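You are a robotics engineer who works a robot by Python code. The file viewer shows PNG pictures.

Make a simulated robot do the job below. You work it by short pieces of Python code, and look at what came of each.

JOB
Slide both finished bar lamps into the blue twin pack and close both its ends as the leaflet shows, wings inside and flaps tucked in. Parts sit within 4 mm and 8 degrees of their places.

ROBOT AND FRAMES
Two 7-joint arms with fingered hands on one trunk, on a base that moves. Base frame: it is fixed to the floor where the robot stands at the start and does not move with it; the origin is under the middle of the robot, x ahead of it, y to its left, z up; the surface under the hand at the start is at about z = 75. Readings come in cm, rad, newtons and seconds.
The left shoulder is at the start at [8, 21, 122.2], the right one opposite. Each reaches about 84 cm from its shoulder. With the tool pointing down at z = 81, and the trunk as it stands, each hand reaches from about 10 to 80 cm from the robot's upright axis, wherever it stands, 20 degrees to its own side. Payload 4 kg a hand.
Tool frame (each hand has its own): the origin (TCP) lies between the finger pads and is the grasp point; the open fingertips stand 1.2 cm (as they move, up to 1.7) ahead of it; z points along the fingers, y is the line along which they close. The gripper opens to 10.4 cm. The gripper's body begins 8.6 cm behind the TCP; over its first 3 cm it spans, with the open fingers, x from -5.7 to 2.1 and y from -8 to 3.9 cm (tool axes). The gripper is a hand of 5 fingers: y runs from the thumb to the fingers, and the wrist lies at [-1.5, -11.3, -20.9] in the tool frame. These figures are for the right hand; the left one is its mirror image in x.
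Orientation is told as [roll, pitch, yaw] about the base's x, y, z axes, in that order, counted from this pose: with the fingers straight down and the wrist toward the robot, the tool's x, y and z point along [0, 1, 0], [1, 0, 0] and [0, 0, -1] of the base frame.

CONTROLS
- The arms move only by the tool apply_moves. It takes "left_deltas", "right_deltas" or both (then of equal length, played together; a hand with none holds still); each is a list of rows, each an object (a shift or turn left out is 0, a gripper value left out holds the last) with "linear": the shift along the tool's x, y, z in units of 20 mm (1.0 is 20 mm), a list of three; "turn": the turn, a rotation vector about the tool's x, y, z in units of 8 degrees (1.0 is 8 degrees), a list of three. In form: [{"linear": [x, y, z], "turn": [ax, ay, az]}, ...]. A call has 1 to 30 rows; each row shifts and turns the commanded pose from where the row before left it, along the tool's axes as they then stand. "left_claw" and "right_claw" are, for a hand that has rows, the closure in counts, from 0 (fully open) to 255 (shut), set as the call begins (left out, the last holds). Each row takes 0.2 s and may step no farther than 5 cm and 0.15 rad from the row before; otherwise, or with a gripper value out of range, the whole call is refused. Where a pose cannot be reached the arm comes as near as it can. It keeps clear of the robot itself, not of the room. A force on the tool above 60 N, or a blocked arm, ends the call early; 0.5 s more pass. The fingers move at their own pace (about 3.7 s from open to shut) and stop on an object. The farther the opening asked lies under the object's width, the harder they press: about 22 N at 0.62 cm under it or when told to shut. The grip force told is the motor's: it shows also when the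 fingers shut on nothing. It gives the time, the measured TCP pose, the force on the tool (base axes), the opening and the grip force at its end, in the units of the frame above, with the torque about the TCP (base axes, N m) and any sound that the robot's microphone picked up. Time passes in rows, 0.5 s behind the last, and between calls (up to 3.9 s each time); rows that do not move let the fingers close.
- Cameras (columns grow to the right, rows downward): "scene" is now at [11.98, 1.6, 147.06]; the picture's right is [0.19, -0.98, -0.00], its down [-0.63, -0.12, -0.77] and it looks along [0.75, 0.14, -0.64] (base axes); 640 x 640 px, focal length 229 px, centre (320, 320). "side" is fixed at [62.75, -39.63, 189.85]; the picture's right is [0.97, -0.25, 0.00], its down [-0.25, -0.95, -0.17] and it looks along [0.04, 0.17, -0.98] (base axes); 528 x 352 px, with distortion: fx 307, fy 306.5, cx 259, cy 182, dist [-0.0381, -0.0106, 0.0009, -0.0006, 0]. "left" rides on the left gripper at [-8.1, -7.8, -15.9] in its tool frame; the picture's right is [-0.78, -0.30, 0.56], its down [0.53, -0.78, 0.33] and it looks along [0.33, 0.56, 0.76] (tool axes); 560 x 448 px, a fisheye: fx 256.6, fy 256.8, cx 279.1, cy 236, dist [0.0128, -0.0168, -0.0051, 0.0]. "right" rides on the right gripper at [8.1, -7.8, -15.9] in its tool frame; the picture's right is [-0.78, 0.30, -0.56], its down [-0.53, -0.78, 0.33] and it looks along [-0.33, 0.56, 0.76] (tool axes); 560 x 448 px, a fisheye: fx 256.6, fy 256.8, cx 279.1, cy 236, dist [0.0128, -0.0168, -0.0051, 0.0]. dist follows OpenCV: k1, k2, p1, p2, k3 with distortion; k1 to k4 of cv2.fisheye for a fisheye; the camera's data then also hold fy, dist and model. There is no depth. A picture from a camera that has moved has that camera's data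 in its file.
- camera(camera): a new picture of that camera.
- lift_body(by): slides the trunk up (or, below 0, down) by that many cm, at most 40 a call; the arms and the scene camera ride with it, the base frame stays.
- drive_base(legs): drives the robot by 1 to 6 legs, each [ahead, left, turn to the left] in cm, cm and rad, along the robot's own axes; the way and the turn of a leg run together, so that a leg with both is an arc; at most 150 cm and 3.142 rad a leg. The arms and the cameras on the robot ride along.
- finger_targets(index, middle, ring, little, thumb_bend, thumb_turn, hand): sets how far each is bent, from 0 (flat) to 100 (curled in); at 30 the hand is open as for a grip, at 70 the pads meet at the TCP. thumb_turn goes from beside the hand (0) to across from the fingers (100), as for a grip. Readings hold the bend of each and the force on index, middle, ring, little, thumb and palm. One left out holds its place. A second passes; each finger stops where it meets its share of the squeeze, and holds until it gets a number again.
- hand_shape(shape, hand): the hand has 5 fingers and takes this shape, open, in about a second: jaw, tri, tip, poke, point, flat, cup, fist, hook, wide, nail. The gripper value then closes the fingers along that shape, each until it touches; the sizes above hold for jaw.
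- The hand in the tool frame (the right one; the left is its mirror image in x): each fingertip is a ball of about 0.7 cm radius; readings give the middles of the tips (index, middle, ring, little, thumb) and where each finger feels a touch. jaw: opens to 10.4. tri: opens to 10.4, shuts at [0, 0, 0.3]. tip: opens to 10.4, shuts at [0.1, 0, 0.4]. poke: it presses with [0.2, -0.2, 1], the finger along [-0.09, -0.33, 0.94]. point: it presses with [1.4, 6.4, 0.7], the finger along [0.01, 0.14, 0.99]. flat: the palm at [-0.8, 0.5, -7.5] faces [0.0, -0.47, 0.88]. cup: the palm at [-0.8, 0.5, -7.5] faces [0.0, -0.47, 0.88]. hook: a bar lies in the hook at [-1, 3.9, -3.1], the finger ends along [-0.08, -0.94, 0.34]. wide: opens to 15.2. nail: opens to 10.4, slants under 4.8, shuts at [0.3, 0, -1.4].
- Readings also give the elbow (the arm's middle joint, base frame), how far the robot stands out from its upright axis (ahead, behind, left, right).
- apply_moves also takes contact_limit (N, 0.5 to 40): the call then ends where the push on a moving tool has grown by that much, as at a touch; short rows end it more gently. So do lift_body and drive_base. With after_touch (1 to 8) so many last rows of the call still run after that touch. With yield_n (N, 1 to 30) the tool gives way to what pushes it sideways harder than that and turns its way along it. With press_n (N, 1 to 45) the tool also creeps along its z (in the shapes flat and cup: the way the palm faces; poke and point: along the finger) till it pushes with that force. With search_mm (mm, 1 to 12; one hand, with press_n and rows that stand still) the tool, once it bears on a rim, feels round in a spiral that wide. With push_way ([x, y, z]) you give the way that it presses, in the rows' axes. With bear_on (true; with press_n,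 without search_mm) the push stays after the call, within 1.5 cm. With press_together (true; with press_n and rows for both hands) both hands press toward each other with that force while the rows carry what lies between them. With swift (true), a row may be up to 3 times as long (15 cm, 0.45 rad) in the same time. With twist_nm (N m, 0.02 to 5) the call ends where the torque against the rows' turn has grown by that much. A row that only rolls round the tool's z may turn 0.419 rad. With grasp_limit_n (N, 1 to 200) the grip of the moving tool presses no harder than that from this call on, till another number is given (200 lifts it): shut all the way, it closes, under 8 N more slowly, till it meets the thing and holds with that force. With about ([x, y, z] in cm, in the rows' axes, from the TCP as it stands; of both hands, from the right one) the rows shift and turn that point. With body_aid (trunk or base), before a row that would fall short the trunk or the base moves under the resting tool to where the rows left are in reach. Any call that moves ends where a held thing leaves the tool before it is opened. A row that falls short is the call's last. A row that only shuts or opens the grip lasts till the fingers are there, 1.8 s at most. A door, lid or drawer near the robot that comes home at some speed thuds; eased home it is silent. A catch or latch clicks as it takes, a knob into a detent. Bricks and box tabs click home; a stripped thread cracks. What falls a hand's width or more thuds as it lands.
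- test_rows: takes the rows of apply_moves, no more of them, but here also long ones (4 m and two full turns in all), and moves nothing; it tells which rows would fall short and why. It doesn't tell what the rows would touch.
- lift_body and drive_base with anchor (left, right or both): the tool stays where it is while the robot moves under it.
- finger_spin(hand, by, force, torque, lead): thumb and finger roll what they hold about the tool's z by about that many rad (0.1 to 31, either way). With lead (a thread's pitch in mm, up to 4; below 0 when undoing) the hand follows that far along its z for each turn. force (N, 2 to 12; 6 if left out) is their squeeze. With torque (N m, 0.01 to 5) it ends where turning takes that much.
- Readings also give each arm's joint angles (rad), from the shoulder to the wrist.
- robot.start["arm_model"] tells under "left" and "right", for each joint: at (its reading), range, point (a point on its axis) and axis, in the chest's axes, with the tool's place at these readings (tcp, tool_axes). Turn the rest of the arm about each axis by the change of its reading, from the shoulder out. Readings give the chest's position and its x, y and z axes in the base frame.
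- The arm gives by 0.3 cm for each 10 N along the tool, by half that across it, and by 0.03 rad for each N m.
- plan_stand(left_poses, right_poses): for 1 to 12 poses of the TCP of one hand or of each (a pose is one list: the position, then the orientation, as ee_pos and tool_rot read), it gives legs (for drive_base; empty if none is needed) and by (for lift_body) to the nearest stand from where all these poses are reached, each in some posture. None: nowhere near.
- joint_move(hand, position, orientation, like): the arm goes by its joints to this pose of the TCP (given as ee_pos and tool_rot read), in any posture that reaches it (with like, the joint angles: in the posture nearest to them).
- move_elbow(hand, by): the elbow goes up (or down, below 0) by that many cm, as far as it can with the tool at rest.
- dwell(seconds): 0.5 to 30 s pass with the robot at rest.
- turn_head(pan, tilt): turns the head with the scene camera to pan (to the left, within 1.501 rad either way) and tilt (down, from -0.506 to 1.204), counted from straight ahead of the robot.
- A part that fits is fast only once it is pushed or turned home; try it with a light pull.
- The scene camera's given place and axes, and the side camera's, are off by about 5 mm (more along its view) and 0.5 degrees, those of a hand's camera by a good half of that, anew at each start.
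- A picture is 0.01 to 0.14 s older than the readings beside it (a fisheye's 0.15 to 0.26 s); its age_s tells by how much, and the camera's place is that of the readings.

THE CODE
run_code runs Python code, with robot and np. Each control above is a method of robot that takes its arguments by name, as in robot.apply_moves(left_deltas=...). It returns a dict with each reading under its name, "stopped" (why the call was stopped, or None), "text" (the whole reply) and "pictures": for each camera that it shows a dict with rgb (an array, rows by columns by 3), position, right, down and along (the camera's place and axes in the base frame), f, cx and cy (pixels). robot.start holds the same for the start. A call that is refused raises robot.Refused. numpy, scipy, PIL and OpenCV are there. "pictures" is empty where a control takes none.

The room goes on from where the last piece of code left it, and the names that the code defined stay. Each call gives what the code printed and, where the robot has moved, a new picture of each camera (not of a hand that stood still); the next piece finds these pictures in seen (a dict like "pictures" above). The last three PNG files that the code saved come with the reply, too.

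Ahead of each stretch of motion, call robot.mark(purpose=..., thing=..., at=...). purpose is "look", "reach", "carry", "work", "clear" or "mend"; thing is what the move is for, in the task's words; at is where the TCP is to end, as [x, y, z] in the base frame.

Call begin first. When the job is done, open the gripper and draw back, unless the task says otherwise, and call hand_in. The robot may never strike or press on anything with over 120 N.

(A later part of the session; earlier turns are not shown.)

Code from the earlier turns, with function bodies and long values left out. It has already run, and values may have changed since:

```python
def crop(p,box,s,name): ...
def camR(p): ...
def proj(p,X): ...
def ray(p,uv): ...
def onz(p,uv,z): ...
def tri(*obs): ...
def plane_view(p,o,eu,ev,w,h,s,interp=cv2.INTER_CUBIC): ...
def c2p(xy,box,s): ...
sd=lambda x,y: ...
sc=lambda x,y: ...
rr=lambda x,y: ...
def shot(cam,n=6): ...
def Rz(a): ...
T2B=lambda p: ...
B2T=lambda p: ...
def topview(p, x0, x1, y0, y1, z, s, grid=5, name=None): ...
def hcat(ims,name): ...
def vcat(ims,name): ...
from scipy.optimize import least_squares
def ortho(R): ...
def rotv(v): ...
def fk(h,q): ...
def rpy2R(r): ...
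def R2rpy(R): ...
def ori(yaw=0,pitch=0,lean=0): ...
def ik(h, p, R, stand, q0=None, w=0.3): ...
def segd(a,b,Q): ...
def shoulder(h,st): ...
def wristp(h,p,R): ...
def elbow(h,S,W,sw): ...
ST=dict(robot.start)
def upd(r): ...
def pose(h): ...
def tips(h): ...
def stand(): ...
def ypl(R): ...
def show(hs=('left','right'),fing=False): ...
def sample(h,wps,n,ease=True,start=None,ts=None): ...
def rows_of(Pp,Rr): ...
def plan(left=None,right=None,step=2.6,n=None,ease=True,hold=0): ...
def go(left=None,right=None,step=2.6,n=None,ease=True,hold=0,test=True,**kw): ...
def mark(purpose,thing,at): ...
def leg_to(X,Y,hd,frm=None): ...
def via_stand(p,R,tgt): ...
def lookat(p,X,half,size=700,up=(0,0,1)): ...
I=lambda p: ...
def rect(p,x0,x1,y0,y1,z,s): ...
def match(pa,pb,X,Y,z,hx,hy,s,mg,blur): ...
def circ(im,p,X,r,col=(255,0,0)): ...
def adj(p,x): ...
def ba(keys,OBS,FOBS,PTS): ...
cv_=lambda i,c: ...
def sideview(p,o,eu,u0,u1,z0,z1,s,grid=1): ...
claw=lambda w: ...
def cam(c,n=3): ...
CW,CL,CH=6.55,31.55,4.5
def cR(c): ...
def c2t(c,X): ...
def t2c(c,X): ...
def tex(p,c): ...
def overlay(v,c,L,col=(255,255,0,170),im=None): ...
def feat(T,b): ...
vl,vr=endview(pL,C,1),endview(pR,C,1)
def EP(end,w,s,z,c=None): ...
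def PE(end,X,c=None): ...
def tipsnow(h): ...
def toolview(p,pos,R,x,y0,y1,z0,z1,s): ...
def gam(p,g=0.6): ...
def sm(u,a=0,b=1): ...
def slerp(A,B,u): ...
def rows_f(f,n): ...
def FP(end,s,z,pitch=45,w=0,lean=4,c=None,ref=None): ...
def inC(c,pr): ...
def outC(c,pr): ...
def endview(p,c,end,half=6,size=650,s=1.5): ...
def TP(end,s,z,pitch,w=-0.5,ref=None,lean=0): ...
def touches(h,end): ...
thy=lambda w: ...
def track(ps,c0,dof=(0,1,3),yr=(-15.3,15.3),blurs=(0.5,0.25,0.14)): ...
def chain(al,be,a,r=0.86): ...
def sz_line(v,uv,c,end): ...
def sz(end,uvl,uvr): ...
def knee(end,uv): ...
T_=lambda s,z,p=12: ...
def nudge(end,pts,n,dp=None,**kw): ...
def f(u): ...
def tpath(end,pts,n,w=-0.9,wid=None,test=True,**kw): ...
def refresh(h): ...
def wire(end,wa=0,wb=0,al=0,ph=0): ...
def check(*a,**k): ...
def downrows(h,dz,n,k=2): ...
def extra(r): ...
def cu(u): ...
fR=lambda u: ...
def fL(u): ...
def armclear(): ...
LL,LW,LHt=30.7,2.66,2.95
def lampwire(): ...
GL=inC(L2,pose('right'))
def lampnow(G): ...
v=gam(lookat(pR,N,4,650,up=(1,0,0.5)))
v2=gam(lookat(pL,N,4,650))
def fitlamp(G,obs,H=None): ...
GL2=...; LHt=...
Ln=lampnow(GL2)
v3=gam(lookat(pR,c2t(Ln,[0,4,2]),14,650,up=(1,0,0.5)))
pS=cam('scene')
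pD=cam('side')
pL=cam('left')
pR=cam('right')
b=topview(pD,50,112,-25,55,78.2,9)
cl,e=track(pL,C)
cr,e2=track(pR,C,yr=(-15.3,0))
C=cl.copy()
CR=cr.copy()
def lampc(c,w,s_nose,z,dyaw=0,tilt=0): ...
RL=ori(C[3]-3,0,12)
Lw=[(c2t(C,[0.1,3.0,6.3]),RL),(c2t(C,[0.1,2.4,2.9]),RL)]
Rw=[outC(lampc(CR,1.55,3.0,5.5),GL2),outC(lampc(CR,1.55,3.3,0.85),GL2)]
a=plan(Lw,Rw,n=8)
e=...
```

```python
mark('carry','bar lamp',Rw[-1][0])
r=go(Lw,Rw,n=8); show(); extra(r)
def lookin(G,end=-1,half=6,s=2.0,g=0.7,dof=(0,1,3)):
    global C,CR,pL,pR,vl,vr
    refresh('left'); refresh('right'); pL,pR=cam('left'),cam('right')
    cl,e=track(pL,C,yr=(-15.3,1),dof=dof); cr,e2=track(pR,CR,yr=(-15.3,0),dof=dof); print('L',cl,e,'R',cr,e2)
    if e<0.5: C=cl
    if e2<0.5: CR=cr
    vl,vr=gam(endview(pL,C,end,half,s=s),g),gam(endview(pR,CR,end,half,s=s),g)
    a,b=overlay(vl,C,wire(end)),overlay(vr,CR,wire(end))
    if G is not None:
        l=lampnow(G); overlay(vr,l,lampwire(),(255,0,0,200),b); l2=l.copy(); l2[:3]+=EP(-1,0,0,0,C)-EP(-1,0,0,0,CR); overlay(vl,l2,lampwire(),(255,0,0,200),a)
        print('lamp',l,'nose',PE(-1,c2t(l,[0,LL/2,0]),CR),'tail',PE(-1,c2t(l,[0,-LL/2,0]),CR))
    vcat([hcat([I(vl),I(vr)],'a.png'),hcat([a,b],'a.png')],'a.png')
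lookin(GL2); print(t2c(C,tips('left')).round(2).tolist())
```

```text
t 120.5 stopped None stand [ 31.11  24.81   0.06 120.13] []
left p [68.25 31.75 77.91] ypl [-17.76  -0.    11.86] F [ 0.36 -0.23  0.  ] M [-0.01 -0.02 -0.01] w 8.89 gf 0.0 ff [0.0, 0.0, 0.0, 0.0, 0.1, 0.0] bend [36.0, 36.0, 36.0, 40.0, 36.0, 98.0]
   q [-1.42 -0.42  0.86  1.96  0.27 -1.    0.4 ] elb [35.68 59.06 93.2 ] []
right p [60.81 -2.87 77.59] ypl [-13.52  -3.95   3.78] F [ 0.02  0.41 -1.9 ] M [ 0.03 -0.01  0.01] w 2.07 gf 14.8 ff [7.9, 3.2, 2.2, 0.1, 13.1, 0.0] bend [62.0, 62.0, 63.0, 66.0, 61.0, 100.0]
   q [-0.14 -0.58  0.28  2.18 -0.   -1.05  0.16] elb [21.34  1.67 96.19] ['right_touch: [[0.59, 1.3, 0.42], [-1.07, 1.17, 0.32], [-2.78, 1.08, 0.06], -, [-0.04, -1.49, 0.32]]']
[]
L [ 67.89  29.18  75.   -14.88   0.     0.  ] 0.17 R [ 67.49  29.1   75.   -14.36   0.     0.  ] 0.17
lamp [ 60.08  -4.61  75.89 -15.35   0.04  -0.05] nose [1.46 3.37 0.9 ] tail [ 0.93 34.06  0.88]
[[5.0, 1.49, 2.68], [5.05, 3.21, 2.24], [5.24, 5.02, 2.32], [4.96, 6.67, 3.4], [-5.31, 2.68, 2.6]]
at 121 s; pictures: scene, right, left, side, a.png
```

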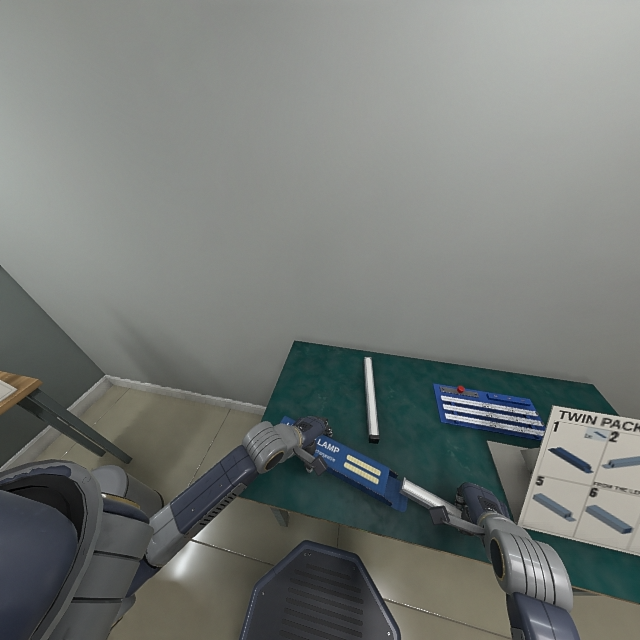

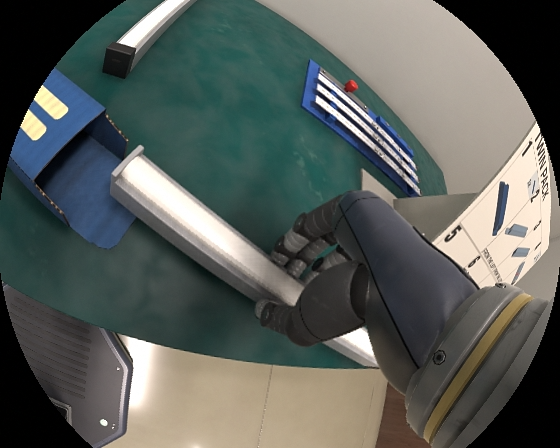

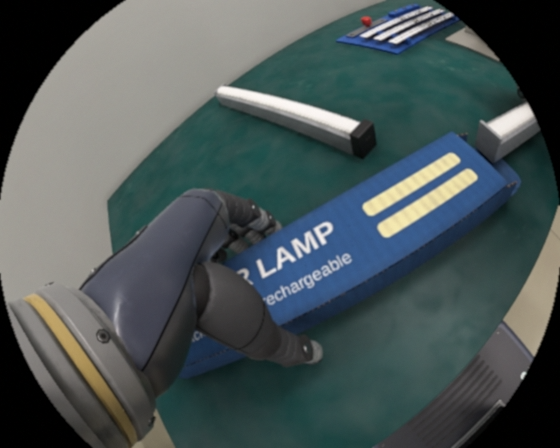

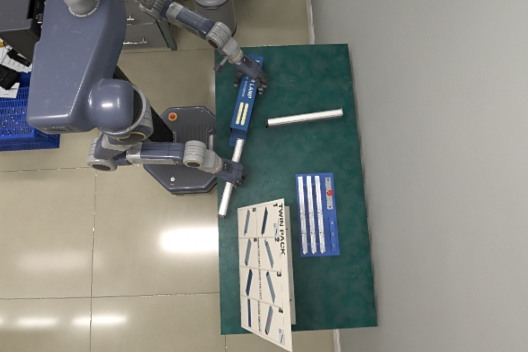

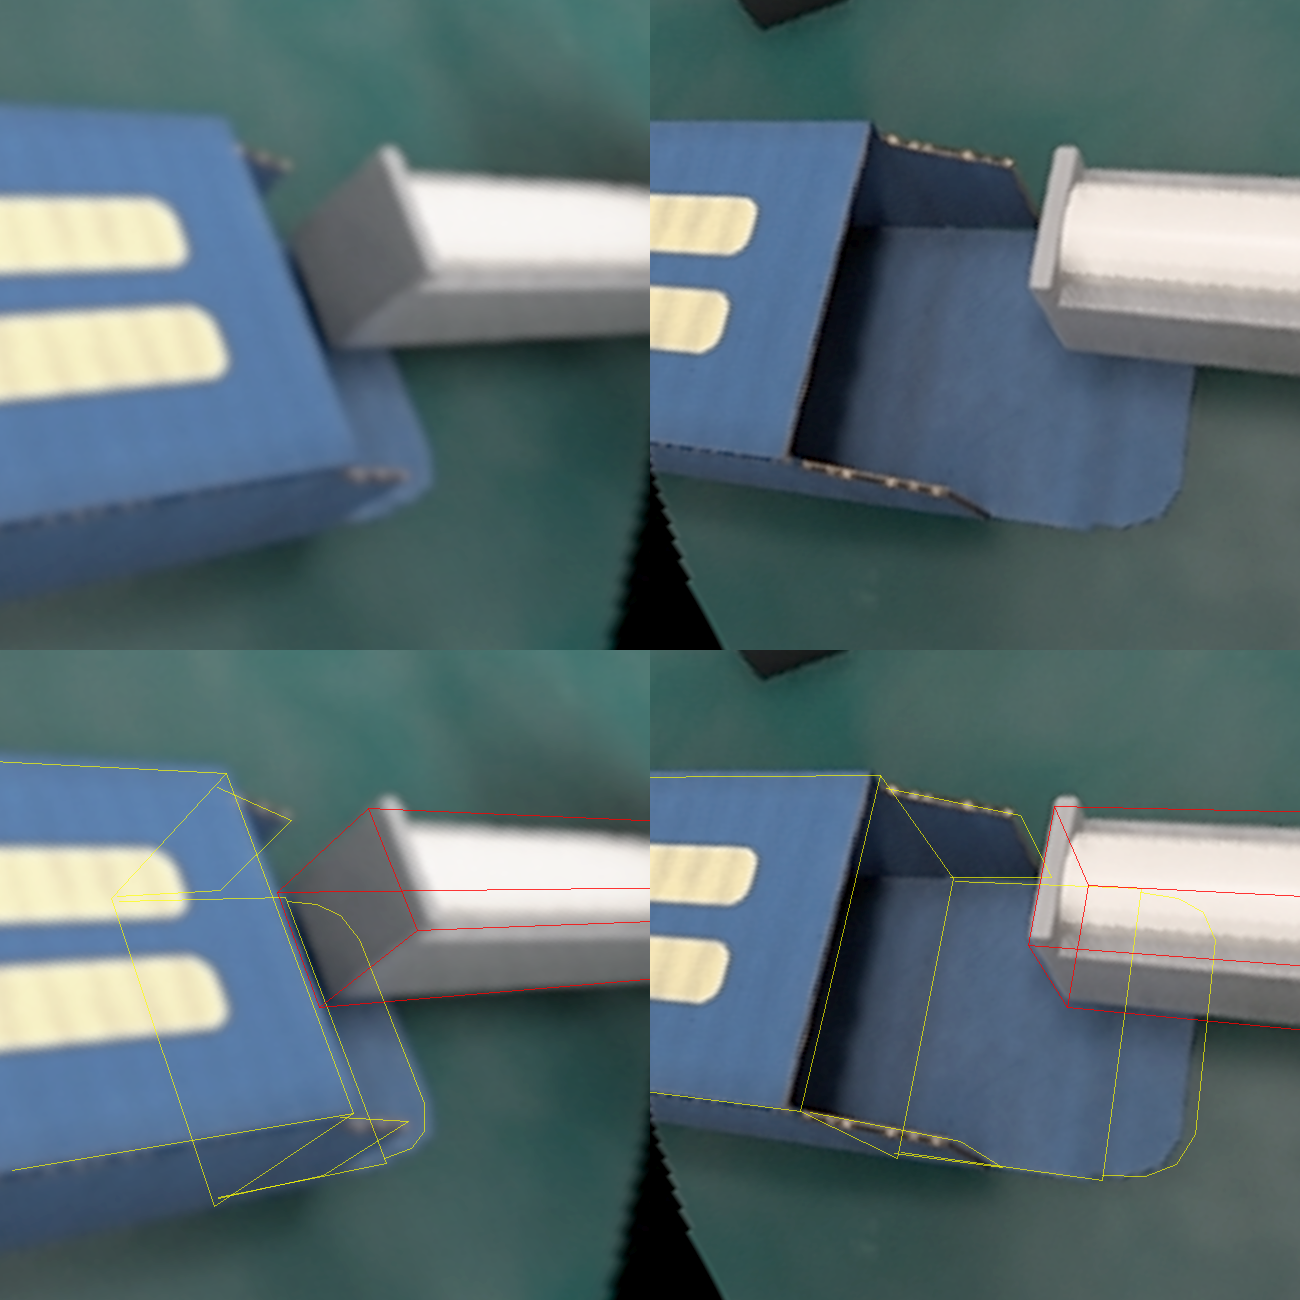

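```python
p,R=pose('left'); pl=p+cR(C)@[0.1,0,0]
CM=CR.copy(); m=EP(-1,0,0,0,CR); CM[3]=-14.8; CM[:3]+=m-EP(-1,0,0,0,CM)
mark('reach','blue twin pack',pl)
r=go([(pl,R)],[outC(lampc(CM,1.35,3.0,0.5),GL2)],n=5,left_claw=255,grasp_limit_n=13)
show(); extra(r)
lookin(GL2); print(t2c(C,tips('left')).round(2).tolist())
```

```text
t 122.0 stopped None stand [ 31.11  24.81   0.06 120.13] []
left p [68.42 31.44 77.9 ] ypl [-17.76  -0.    11.86] F [-0.12  0.08  0.7 ] M [-0.01 -0.   -0.02] w 6.6 gf 0.0 ff [0.0, 0.5, 0.3, 0.0, 0.8, 0.1] bend [46.0, 50.0, 53.0, 44.0, 41.0, 99.0]
   q [-1.43 -0.41  0.87  1.96  0.27 -1.    0.4 ] elb [35.77 58.2  93.15] ['left_touch: [-, [0.95, 2.59, 0.41], [2.66, 2.38, 0.03], -, [-0.02, -3.91, 0.33]]']
right p [61.   -2.44 77.22] ypl [-12.95  -4.01   3.72] F [ 0.13  0.84 -1.3 ] M [ 0.03 -0.04  0.  ] w 2.14 gf 12.9 ff [7.5, 2.6, 1.9, 0.0, 12.2, 0.1] bend [63.0, 62.0, 63.0, 66.0, 61.0, 100.0]
   q [-0.14 -0.58  0.26  2.17 -0.01 -1.04  0.17] elb [21.46  1.91 95.69] ['right_touch: [[0.7, 1.34, 0.37], [-0.98, 1.22, 0.38], [-2.76, 1.07, 0.15], -, [0.05, -1.62, 0.29]]']
[]
L [ 67.56  29.1   75.   -12.2    0.     0.  ] 0.17 R [ 67.36  29.07  75.   -11.97   0.     0.  ] 0.15
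lamp [ 60.35  -4.18  75.57 -14.68   0.05   0.02] nose [0.77 2.87 0.58] tail [-0.68 33.53  0.56]
[[4.19, 1.48, 2.63], [3.74, 3.19, 2.34], [3.78, 4.83, 2.43], [5.17, 6.52, 3.39], [-4.1, 2.89, 2.7]]
at 122 s; pictures: scene, right, left, side, a.png
```

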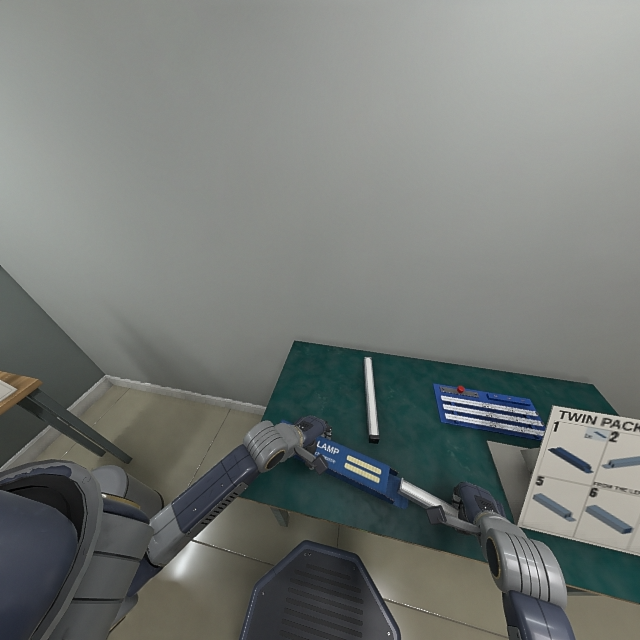

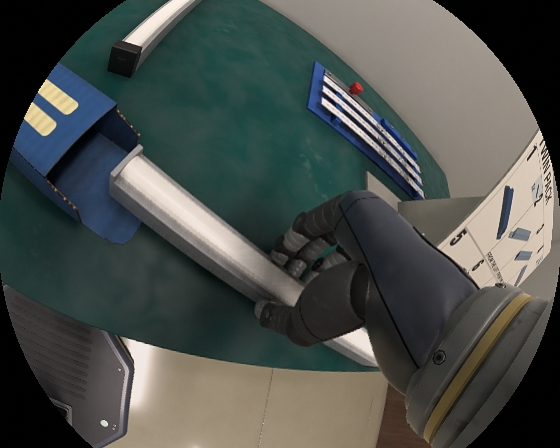

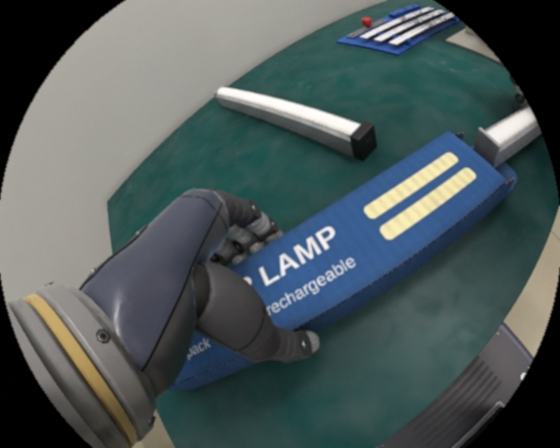

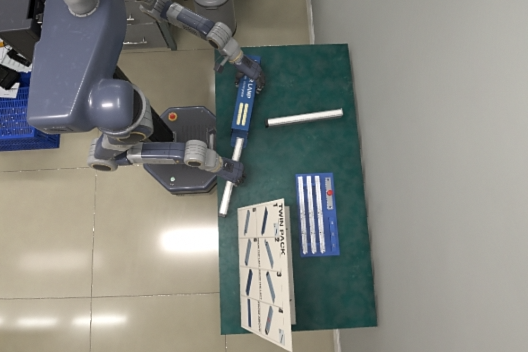

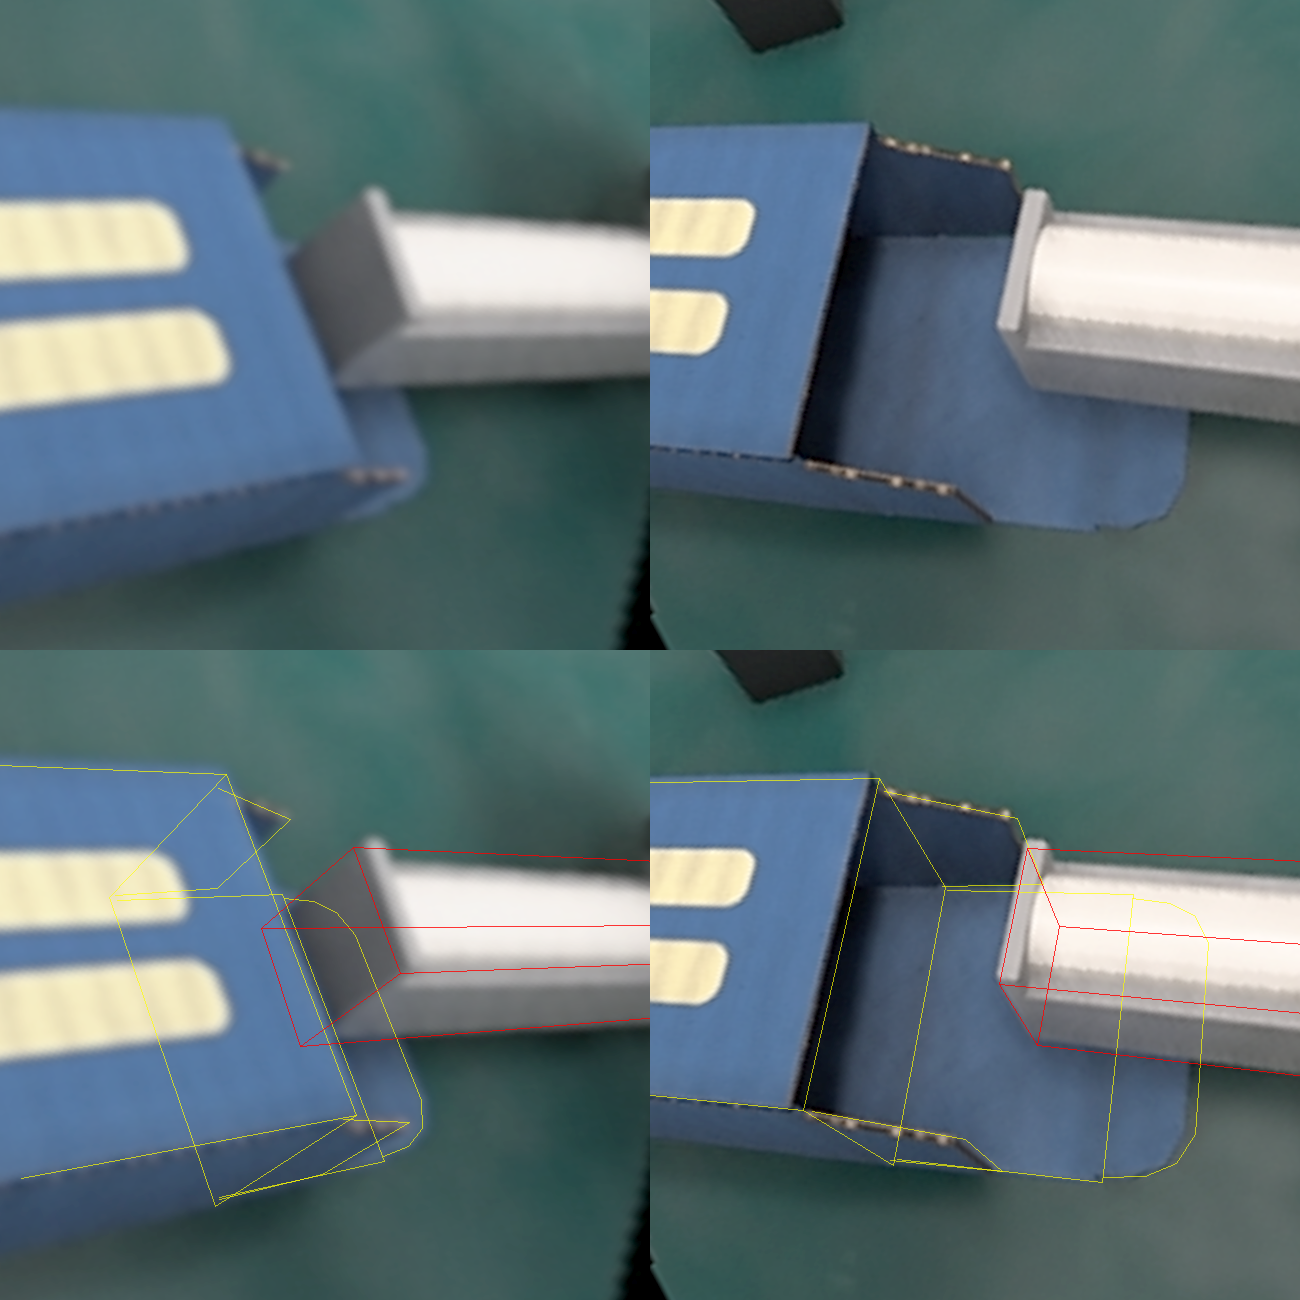

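```python
p,R=pose('left'); ctr=C[:3].copy()
def f(u):
    Rr=Rz(np.radians(-2.8*sm(u,0,0.7))); return ctr+Rr@(p-ctr)+[0,0,-0.28*sm(u,0.5,1)],Rr@R
mark('work','blue twin pack',f(1)[0])
r=upd(robot.apply_moves(left_deltas=rows_f(f,4))); show(); extra(r)
C[3]-=2.8; CR[3]-=2.8
lookin(GL2); print(t2c(C,tips('left')).round(2).tolist())
```

```text
t 123.3 stopped None stand [ 31.11  24.81   0.06 120.11] []
left p [68.53 31.44 77.86] ypl [-20.51   0.11  11.97] F [-0.73  0.56  5.6 ] M [0.03 0.04 0.  ] w 6.1 gf 12.4 ff [6.6, 3.4, 1.5, 0.1, 12.9, 0.0] bend [51.0, 52.0, 54.0, 45.0, 42.0, 99.0]
   q [-1.47 -0.42  0.92  1.94  0.34 -0.99  0.34] elb [36.27 58.93 93.4 ] ['left_touch: [[-0.61, 2.71, 0.4], [1.08, 2.49, 0.41], [2.71, 2.39, 0.06], -, [0.01, -3.84, 0.25]]']
right p [60.97 -2.44 77.23] ypl [-12.95  -3.95   3.78] F [-0.02  0.1  -1.  ] M [ 0.05 -0.02 -0.01] w 2.14 gf 13.0 ff [7.6, 2.7, 2.0, 0.1, 12.1, 0.0] bend [63.0, 62.0, 63.0, 66.0, 61.0, 100.0]
   q [-0.14 -0.58  0.27  2.17 -0.01 -1.04  0.17] elb [21.46  1.91 95.69] ['right_touch: [[0.7, 1.3, 0.33], [-0.95, 1.2, 0.41], [-2.72, 1.12, 0.14], -, [0.02, -1.56, 0.34]]']
[]
L [ 67.3   29.19  75.   -13.83   0.     0.  ] 0.16 R [ 67.01  29.07  75.   -13.2    0.     0.  ] 0.17
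lamp [ 60.32  -4.18  75.59 -14.68   0.05  -0.02] nose [1.47 2.78 0.6 ] tail [ 0.68 33.47  0.58]
[[3.88, 1.38, 2.58], [3.89, 3.07, 2.21], [3.9, 4.81, 2.26], [5.48, 6.4, 3.1], [-3.53, 2.75, 2.69]]
at 123 s; pictures: scene, left, side, a.png
```

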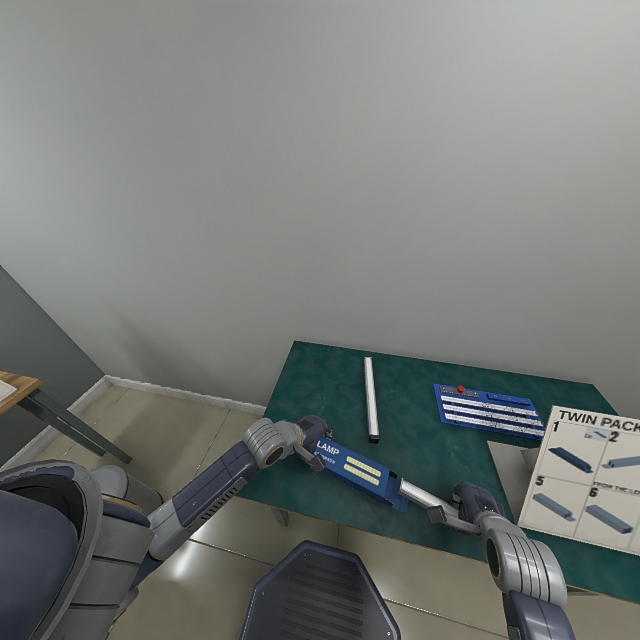

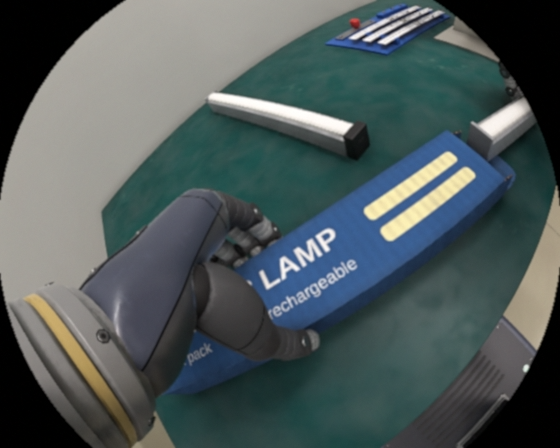

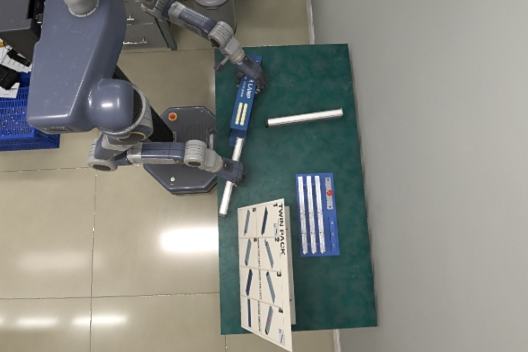

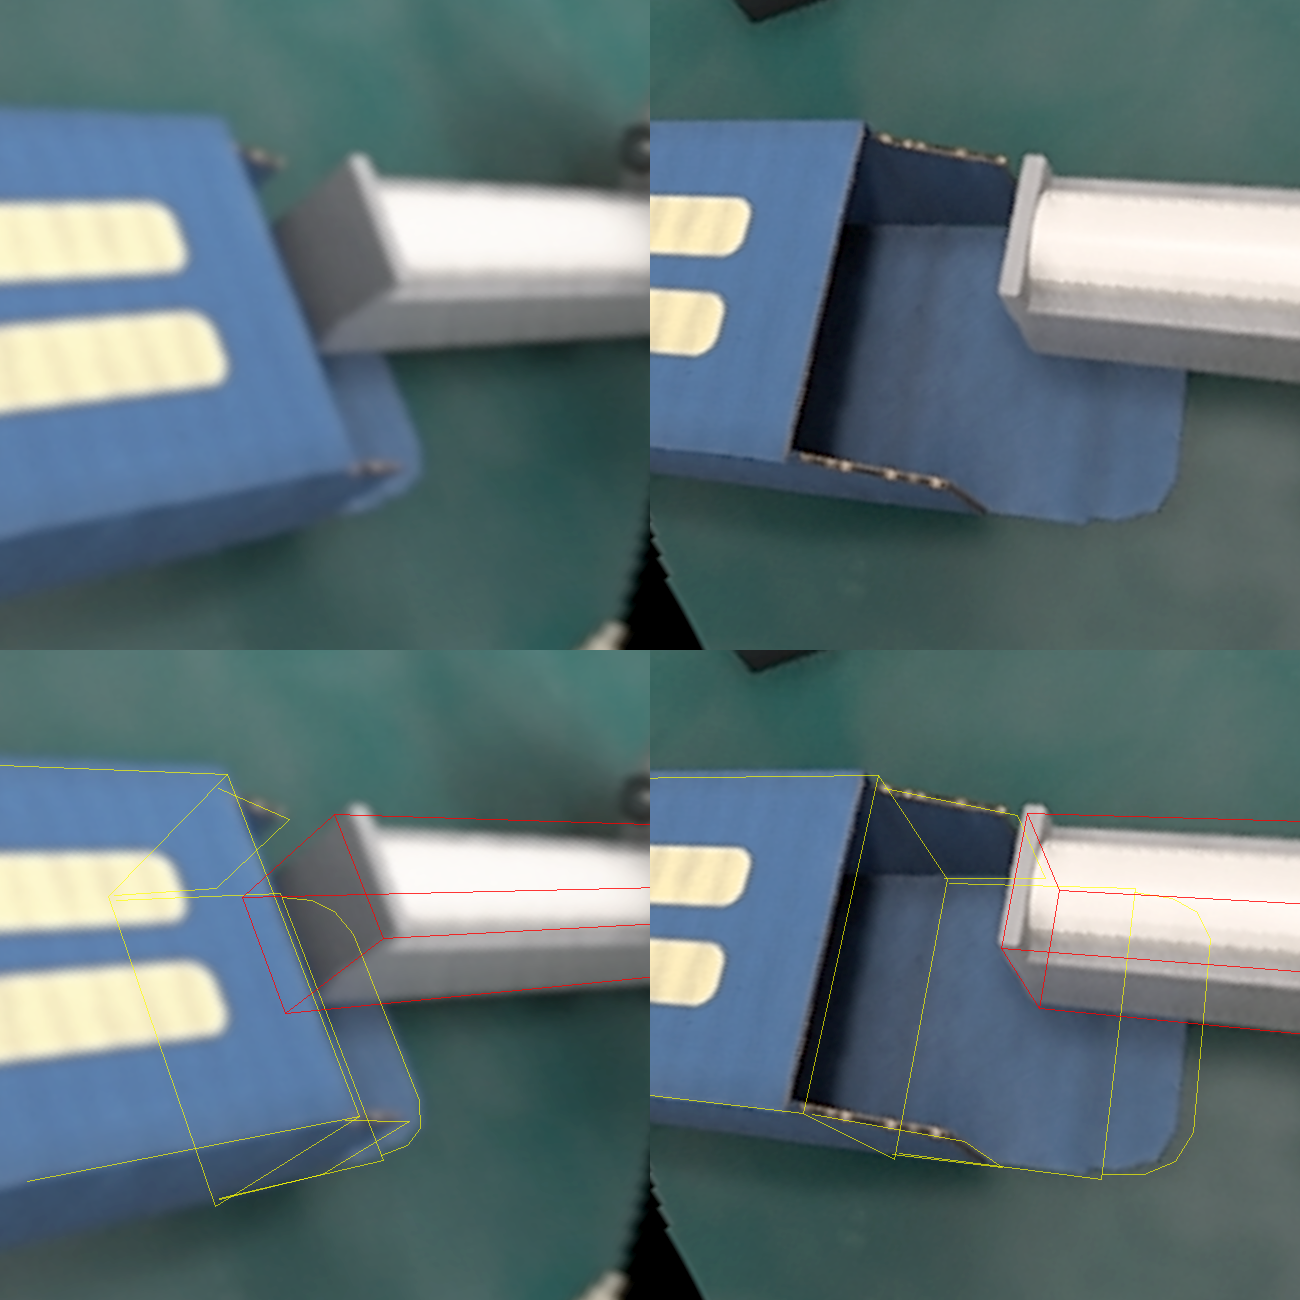

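```python
def ray(v,uv):
    d=v['along']+(uv[0]-v['cx'])/v['f']*v['right']+(uv[1]-v['cy'])/v['f']*v['down']; return B2T(v['position']),B2T(d/np.linalg.norm(d))
def tri2(obs):
    A=np.zeros((3,3)); b=np.zeros(3); L=[]
    for v,c,uv in obs:
        o,d=ray(v,uv); o=t2c(c,o); d=cR(c).T@d; M=np.eye(3)-np.outer(d,d); A+=M; b+=M@o; L.append((o,M))
    X=np.linalg.solve(A,b); e=max(np.linalg.norm(M@(X-o)) for o,M in L); X[1]=-X[1]-CL/2; return X.round(2),round(e,2)
for nm,a,b in[('mouth far',(228,122),(215,122)),('mouth near',(358,463),(140,458)),('far wing',(283,161),(355,160)),('near wing',(402,467),(298,485)),('nose far',(352,155),(375,156)),('nose near',(388,290),(350,293))]:
    print(nm,tri2([(vl,C,a),(vr,CR,b)]))
c6l,e=track(pL,C,dof=range(6),yr=(-15.3,6)); c6r,e2=track(pR,CR,dof=range(6),yr=(-15.3,0)); print(c6l,e,c6r,e2)
pS=cam('scene')
a=gam(lookat(pL,EP(-1,1,2,2.5),3.5,700,up=(0,0,1)),.7); b=gam(lookat(pR,EP(-1,1,2,2.5,CR),4.5,700,up=(0,0,1)),.7)
hcat([I(a),I(b)],'a.png')
```

```text
mouth far (array([ 3.19, -0.17,  4.61]), np.float64(0.02))
mouth near (array([-3.14, -0.17,  4.56]), np.float64(0.01))
far wing (array([3.27, 2.16, 3.18]), np.float64(0.02))
near wing (array([-3.03,  2.13,  3.17]), np.float64(0.01))
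nose far (array([2.76, 2.87, 4.23]), np.float64(0.03))
nose near (array([0.15, 2.74, 3.93]), np.float64(0.05))
[ 67.41  29.21  74.99 -13.51   0.71  -1.3 ] 0.15 [ 67.66  29.28  74.38 -13.9   -0.86  -3.16] 0.17
at 123 s; pictures: a.png
```

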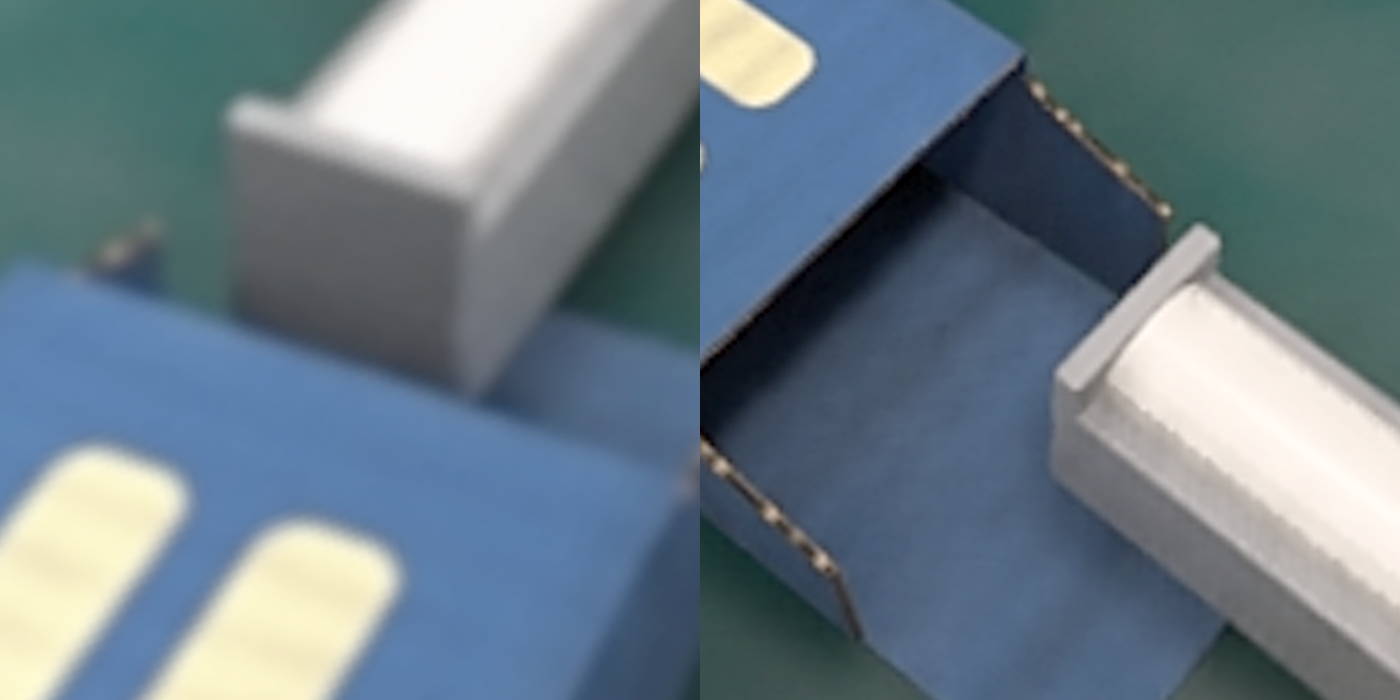

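```python
for nm,u,v in[('top far',(229,112),(498,224)),('top near',(468,207),(356,374)),('bot near',(466,397),(353,467)),('mouth far',(22,256),(326,56)),('wing',(155,224),(470,212))]:
    print(nm,tri2([(a,C,u),(b,CR,v)]))
l=lampnow(GL2)
pD=cam('side')
v1=gam(lookat(pS,c2t(l,[0,0,2]),20,700),.7); v2=gam(lookat(pD,c2t(l,[0,0,2]),20,700,up=(1,0,0)),.7); v3=gam(lookat(pR,c2t(l,[0,0,2]),20,700),.7)
hcat([overlay(v,l,lampwire(),(255,0,0,200)) for v in(v1,v2,v3)],'a.png')
```

```text
top far (array([2.75, 2.89, 4.26]), np.float64(0.03))
top near (array([0.13, 2.78, 4.1 ]), np.float64(0.01))
bot near (array([0.06, 2.8 , 1.55]), np.float64(0.01))
mouth far (array([ 3.25, -0.19,  4.56]), np.float64(0.03))
wing (array([3.28, 2.16, 3.18]), np.float64(0.0))
at 123 s; pictures: none, as the robot has not moved
```

```python
hcat([overlay(v,l,lampwire(),(255,0,0,200)) for v in(v1,v2,v3)],'c.png')
a2=gam(lookat(pL,EP(-1,0.1,2.8,2.0),2.0,700,up=(0,0,1)),.6); b2=gam(lookat(pR,EP(-1,.1,2.8,2.5,CR),2.0,700,up=(0,0,1)),.6)
c2=gam(lookat(pL,[74.25,16.97,76.5],3,700,up=(0,0,1)),.45); d2=gam(lookat(pR,[74.25,16.97,76.5],3,700,up=(0,0,1)),.45)
vcat([hcat([I(a2),I(b2)],'b.png'),hcat([I(c2),I(d2)],'b.png')],'b.png')
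```

```text
at 123 s; pictures: b.png
```

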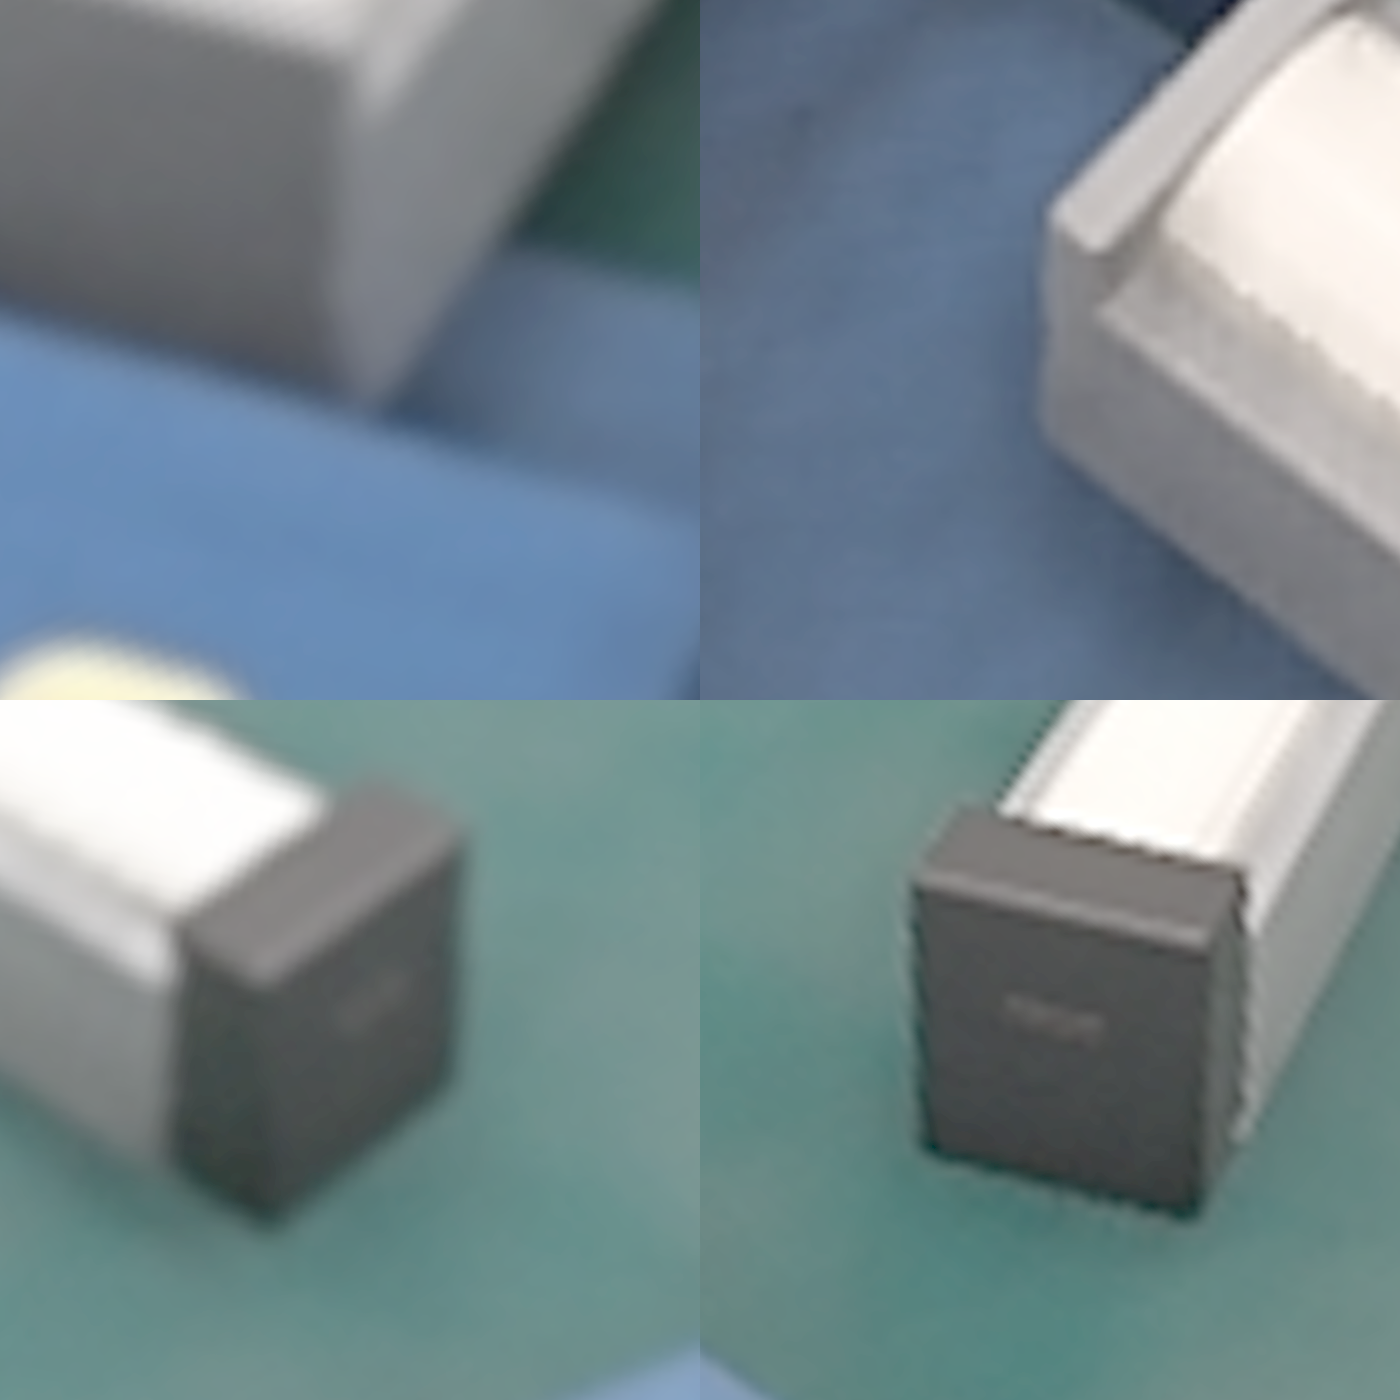

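```python
Z=np.zeros(6)
P=[]
for nm,u,v in[('tl',(265,285),(213,178)),('tr',(470,130),(510,243)),('bl',(275,530),(222,452)),('br',(455,390),(500,522))]:
    X,e=tri2([(c2,Z,u),(d2,Z,v)]); X[1]=-X[1]-CL/2; P.append(X); print(nm,X,e)
print(np.linalg.norm(P[0]-P[1]),np.linalg.norm(P[2]-P[3]),np.linalg.norm(P[0]-P[2]),np.linalg.norm(P[1]-P[3]))
for nm,u,v in[('top near',(345,62),(350,212)),('bot near',(330,445),(342,435))]:
    print(nm,tri2([(a2,C,u),(b2,CR,v)]),tri2([(a2,CR,u),(b2,CR,v)]))
for nm,u,v in[('top far',(229,112),(498,224)),('top near',(468,207),(356,374)),('mouth far',(22,256),(326,56)),('wing',(155,224),(470,212))]:
    print(nm,tri2([(a,CR,u),(b,CR,v)]))
hcat([overlay(v,l,lampwire(),(255,0,0,200)) for v in(v1,v3)],'c.png')
```

```text
tl [74.   18.12 78.12] 0.01
tr [74.3  15.54 78.12] 0.0
bl [73.97 18.08 75.18] 0.06
br [74.37 15.55 74.99] 0.01
2.587450482617978 2.558612905462652 2.940425139329343 3.130798620160687
top near (array([0.13, 2.77, 4.14]), np.float64(0.01)) (array([0.2 , 2.73, 4.01]), np.float64(0.02))
bot near (array([0.14, 2.75, 1.23]), np.float64(0.07)) (array([0.22, 2.71, 1.08]), np.float64(0.09))
top far (array([2.84, 2.85, 4.15]), np.float64(0.05))
top near (array([0.21, 2.74, 3.96]), np.float64(0.01))
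mouth far (array([ 3.36, -0.26,  4.46]), np.float64(0.06))
wing (array([3.38, 2.12, 3.06]), np.float64(0.03))
at 123 s; pictures: c.png
```

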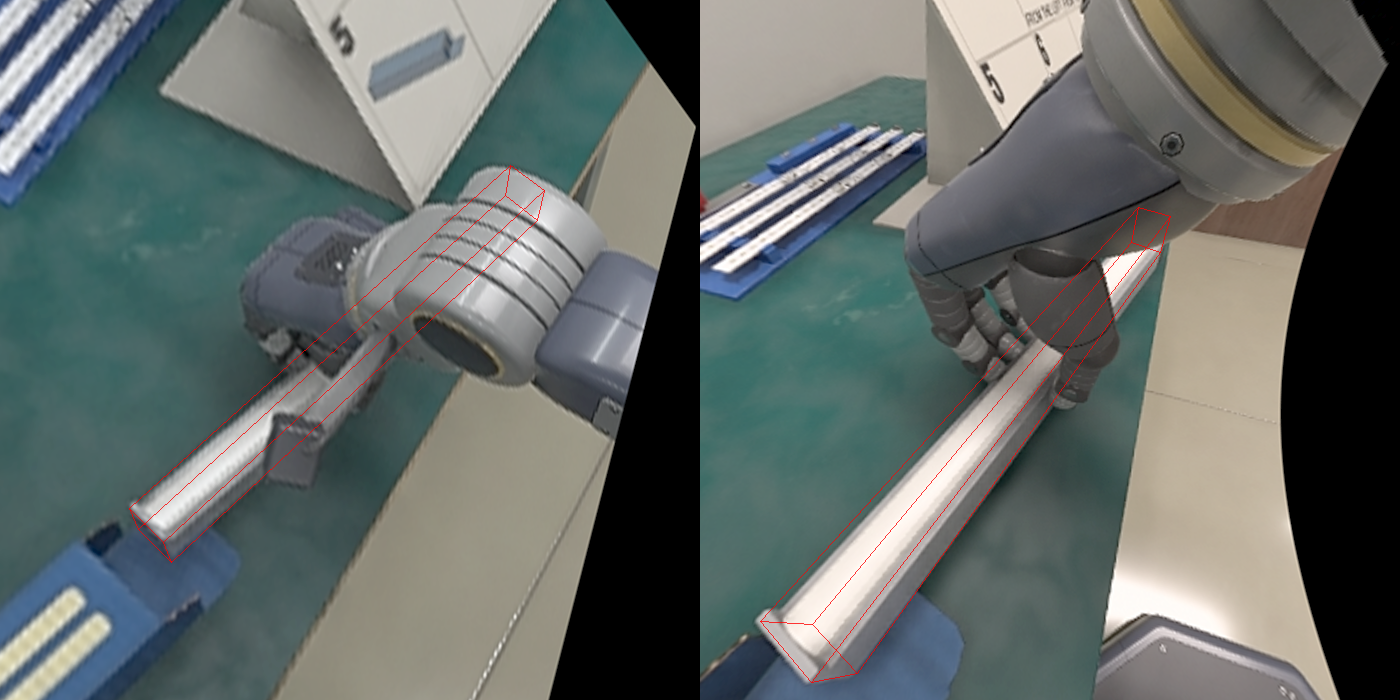

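```python
LW,LHt,LL=2.6,3.0,30.6
l=lampnow(GL2); l[4]=1.85; l[5]=-3.0; l[2]=75.56; l[:3]+=cR(CR)@[0.12,0,0]
GL3=inC(l,pose('right')); print(GL3[0],ypl(GL3[1]),PE(-1,c2t(l,[[-1.3,LL/2,3],[1.3,LL/2,3]]),CR))
CM=CR.copy(); m=EP(-1,0,0,0,CR); CM[3]=-13.6; CM[:3]+=m-EP(-1,0,0,0,CM)
W1=[outC(lampc(CM,1.45,2.3,0.6,-0.6),GL3),outC(lampc(CM,1.45,-1.0,0.55,-0.3),GL3)]
W2=[outC(lampc(CM,1.6,-6.0,0.35,0),GL3),outC(lampc(CM,1.65,-9.0,0.14,-0.1),GL3)]
print(PE(-1,W2[-1][0],CM),ypl(W2[-1][1]))
mark('carry','bar lamp',W2[-1][0])
r=go(None,W1,n=5,ease=False,contact_limit=5); show('right'); extra(r)
if not r['stopped']:
    r=go(None,W2,n=7); show(); extra(r)
lookin(GL3)
```

```text
[0.21 1.89 1.68] [ 1.63 -7.04  5.55] [[0.12 2.89 3.98]
 [2.72 2.96 4.12]]
[1.86 4.41 1.82] [-12.07  -7.04   5.55]
t 125.4 stopped None stand [ 31.11  24.81   0.06 120.1 ] []
right p [62.01  1.25 77.14] ypl [-12.03  -6.93   5.44] F [ 0.17  0.65 -1.3 ] M [ 0.   -0.01  0.01] w 2.14 gf 12.7 ff [7.6, 2.6, 1.9, 0.0, 12.1, 0.0] bend [63.0, 63.0, 63.0, 66.0, 61.0, 100.0]
   q [-0.18 -0.48  0.12  2.15 -0.18 -1.19  0.29] elb [24.11  1.19 94.33] ['right_touch: [[0.81, 1.36, 0.35], [-1.0, 1.18, 0.35], [-2.75, 1.09, 0.06], -, [-0.05, -1.5, 0.29]]']
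[]
t 127.2 stopped None stand [ 31.1   24.81   0.06 120.11] []
left p [68.53 31.46 77.83] ypl [-20.57   0.29  11.97] F [-0.56 -0.73  4.7 ] M [ 0.02 -0.07  0.06] w 5.68 gf 13.0 ff [6.8, 3.8, 1.6, 0.0, 12.2, 0.1] bend [51.0, 52.0, 54.0, 45.0, 45.0, 99.0]
   q [-1.47 -0.43  0.92  1.94  0.33 -0.99  0.34] elb [36.   58.78 93.44] ['left_touch: [[-0.56, 2.67, 0.39], [1.11, 2.54, 0.41], [2.8, 2.31, -0.03], -, [0.01, -3.93, 0.22]]']
right p [64.26  9.05 76.86] ypl [-11.98  -6.82   5.5 ] F [-0.54 -0.83  0.8 ] M [ 0.01 -0.03  0.03] w 2.1 gf 13.2 ff [6.7, 2.6, 2.6, 0.1, 12.0, 0.0] bend [63.0, 62.0, 63.0, 66.0, 61.0, 100.0]
   q [-0.25 -0.31 -0.14  2.05 -0.41 -1.34  0.56] elb [28.64  0.79 92.16] ['right_touch: [[0.63, 1.27, 0.38], [-1.07, 1.2, 0.48], [-2.77, 1.09, 0.21], -, [0.03, -1.51, 0.23]]']
[]
L [ 67.25  29.28  75.   -13.74   0.     0.  ] 0.16 R [ 67.36  29.64  75.   -13.75   0.     0.  ] 0.19
lamp [ 63.81   7.08  75.23 -13.57   0.02  -0.24] nose [ 1.86 -8.32  0.24] tail [ 1.95 22.28  0.22]
at 127 s; pictures: scene, right, left, side, a.png
```

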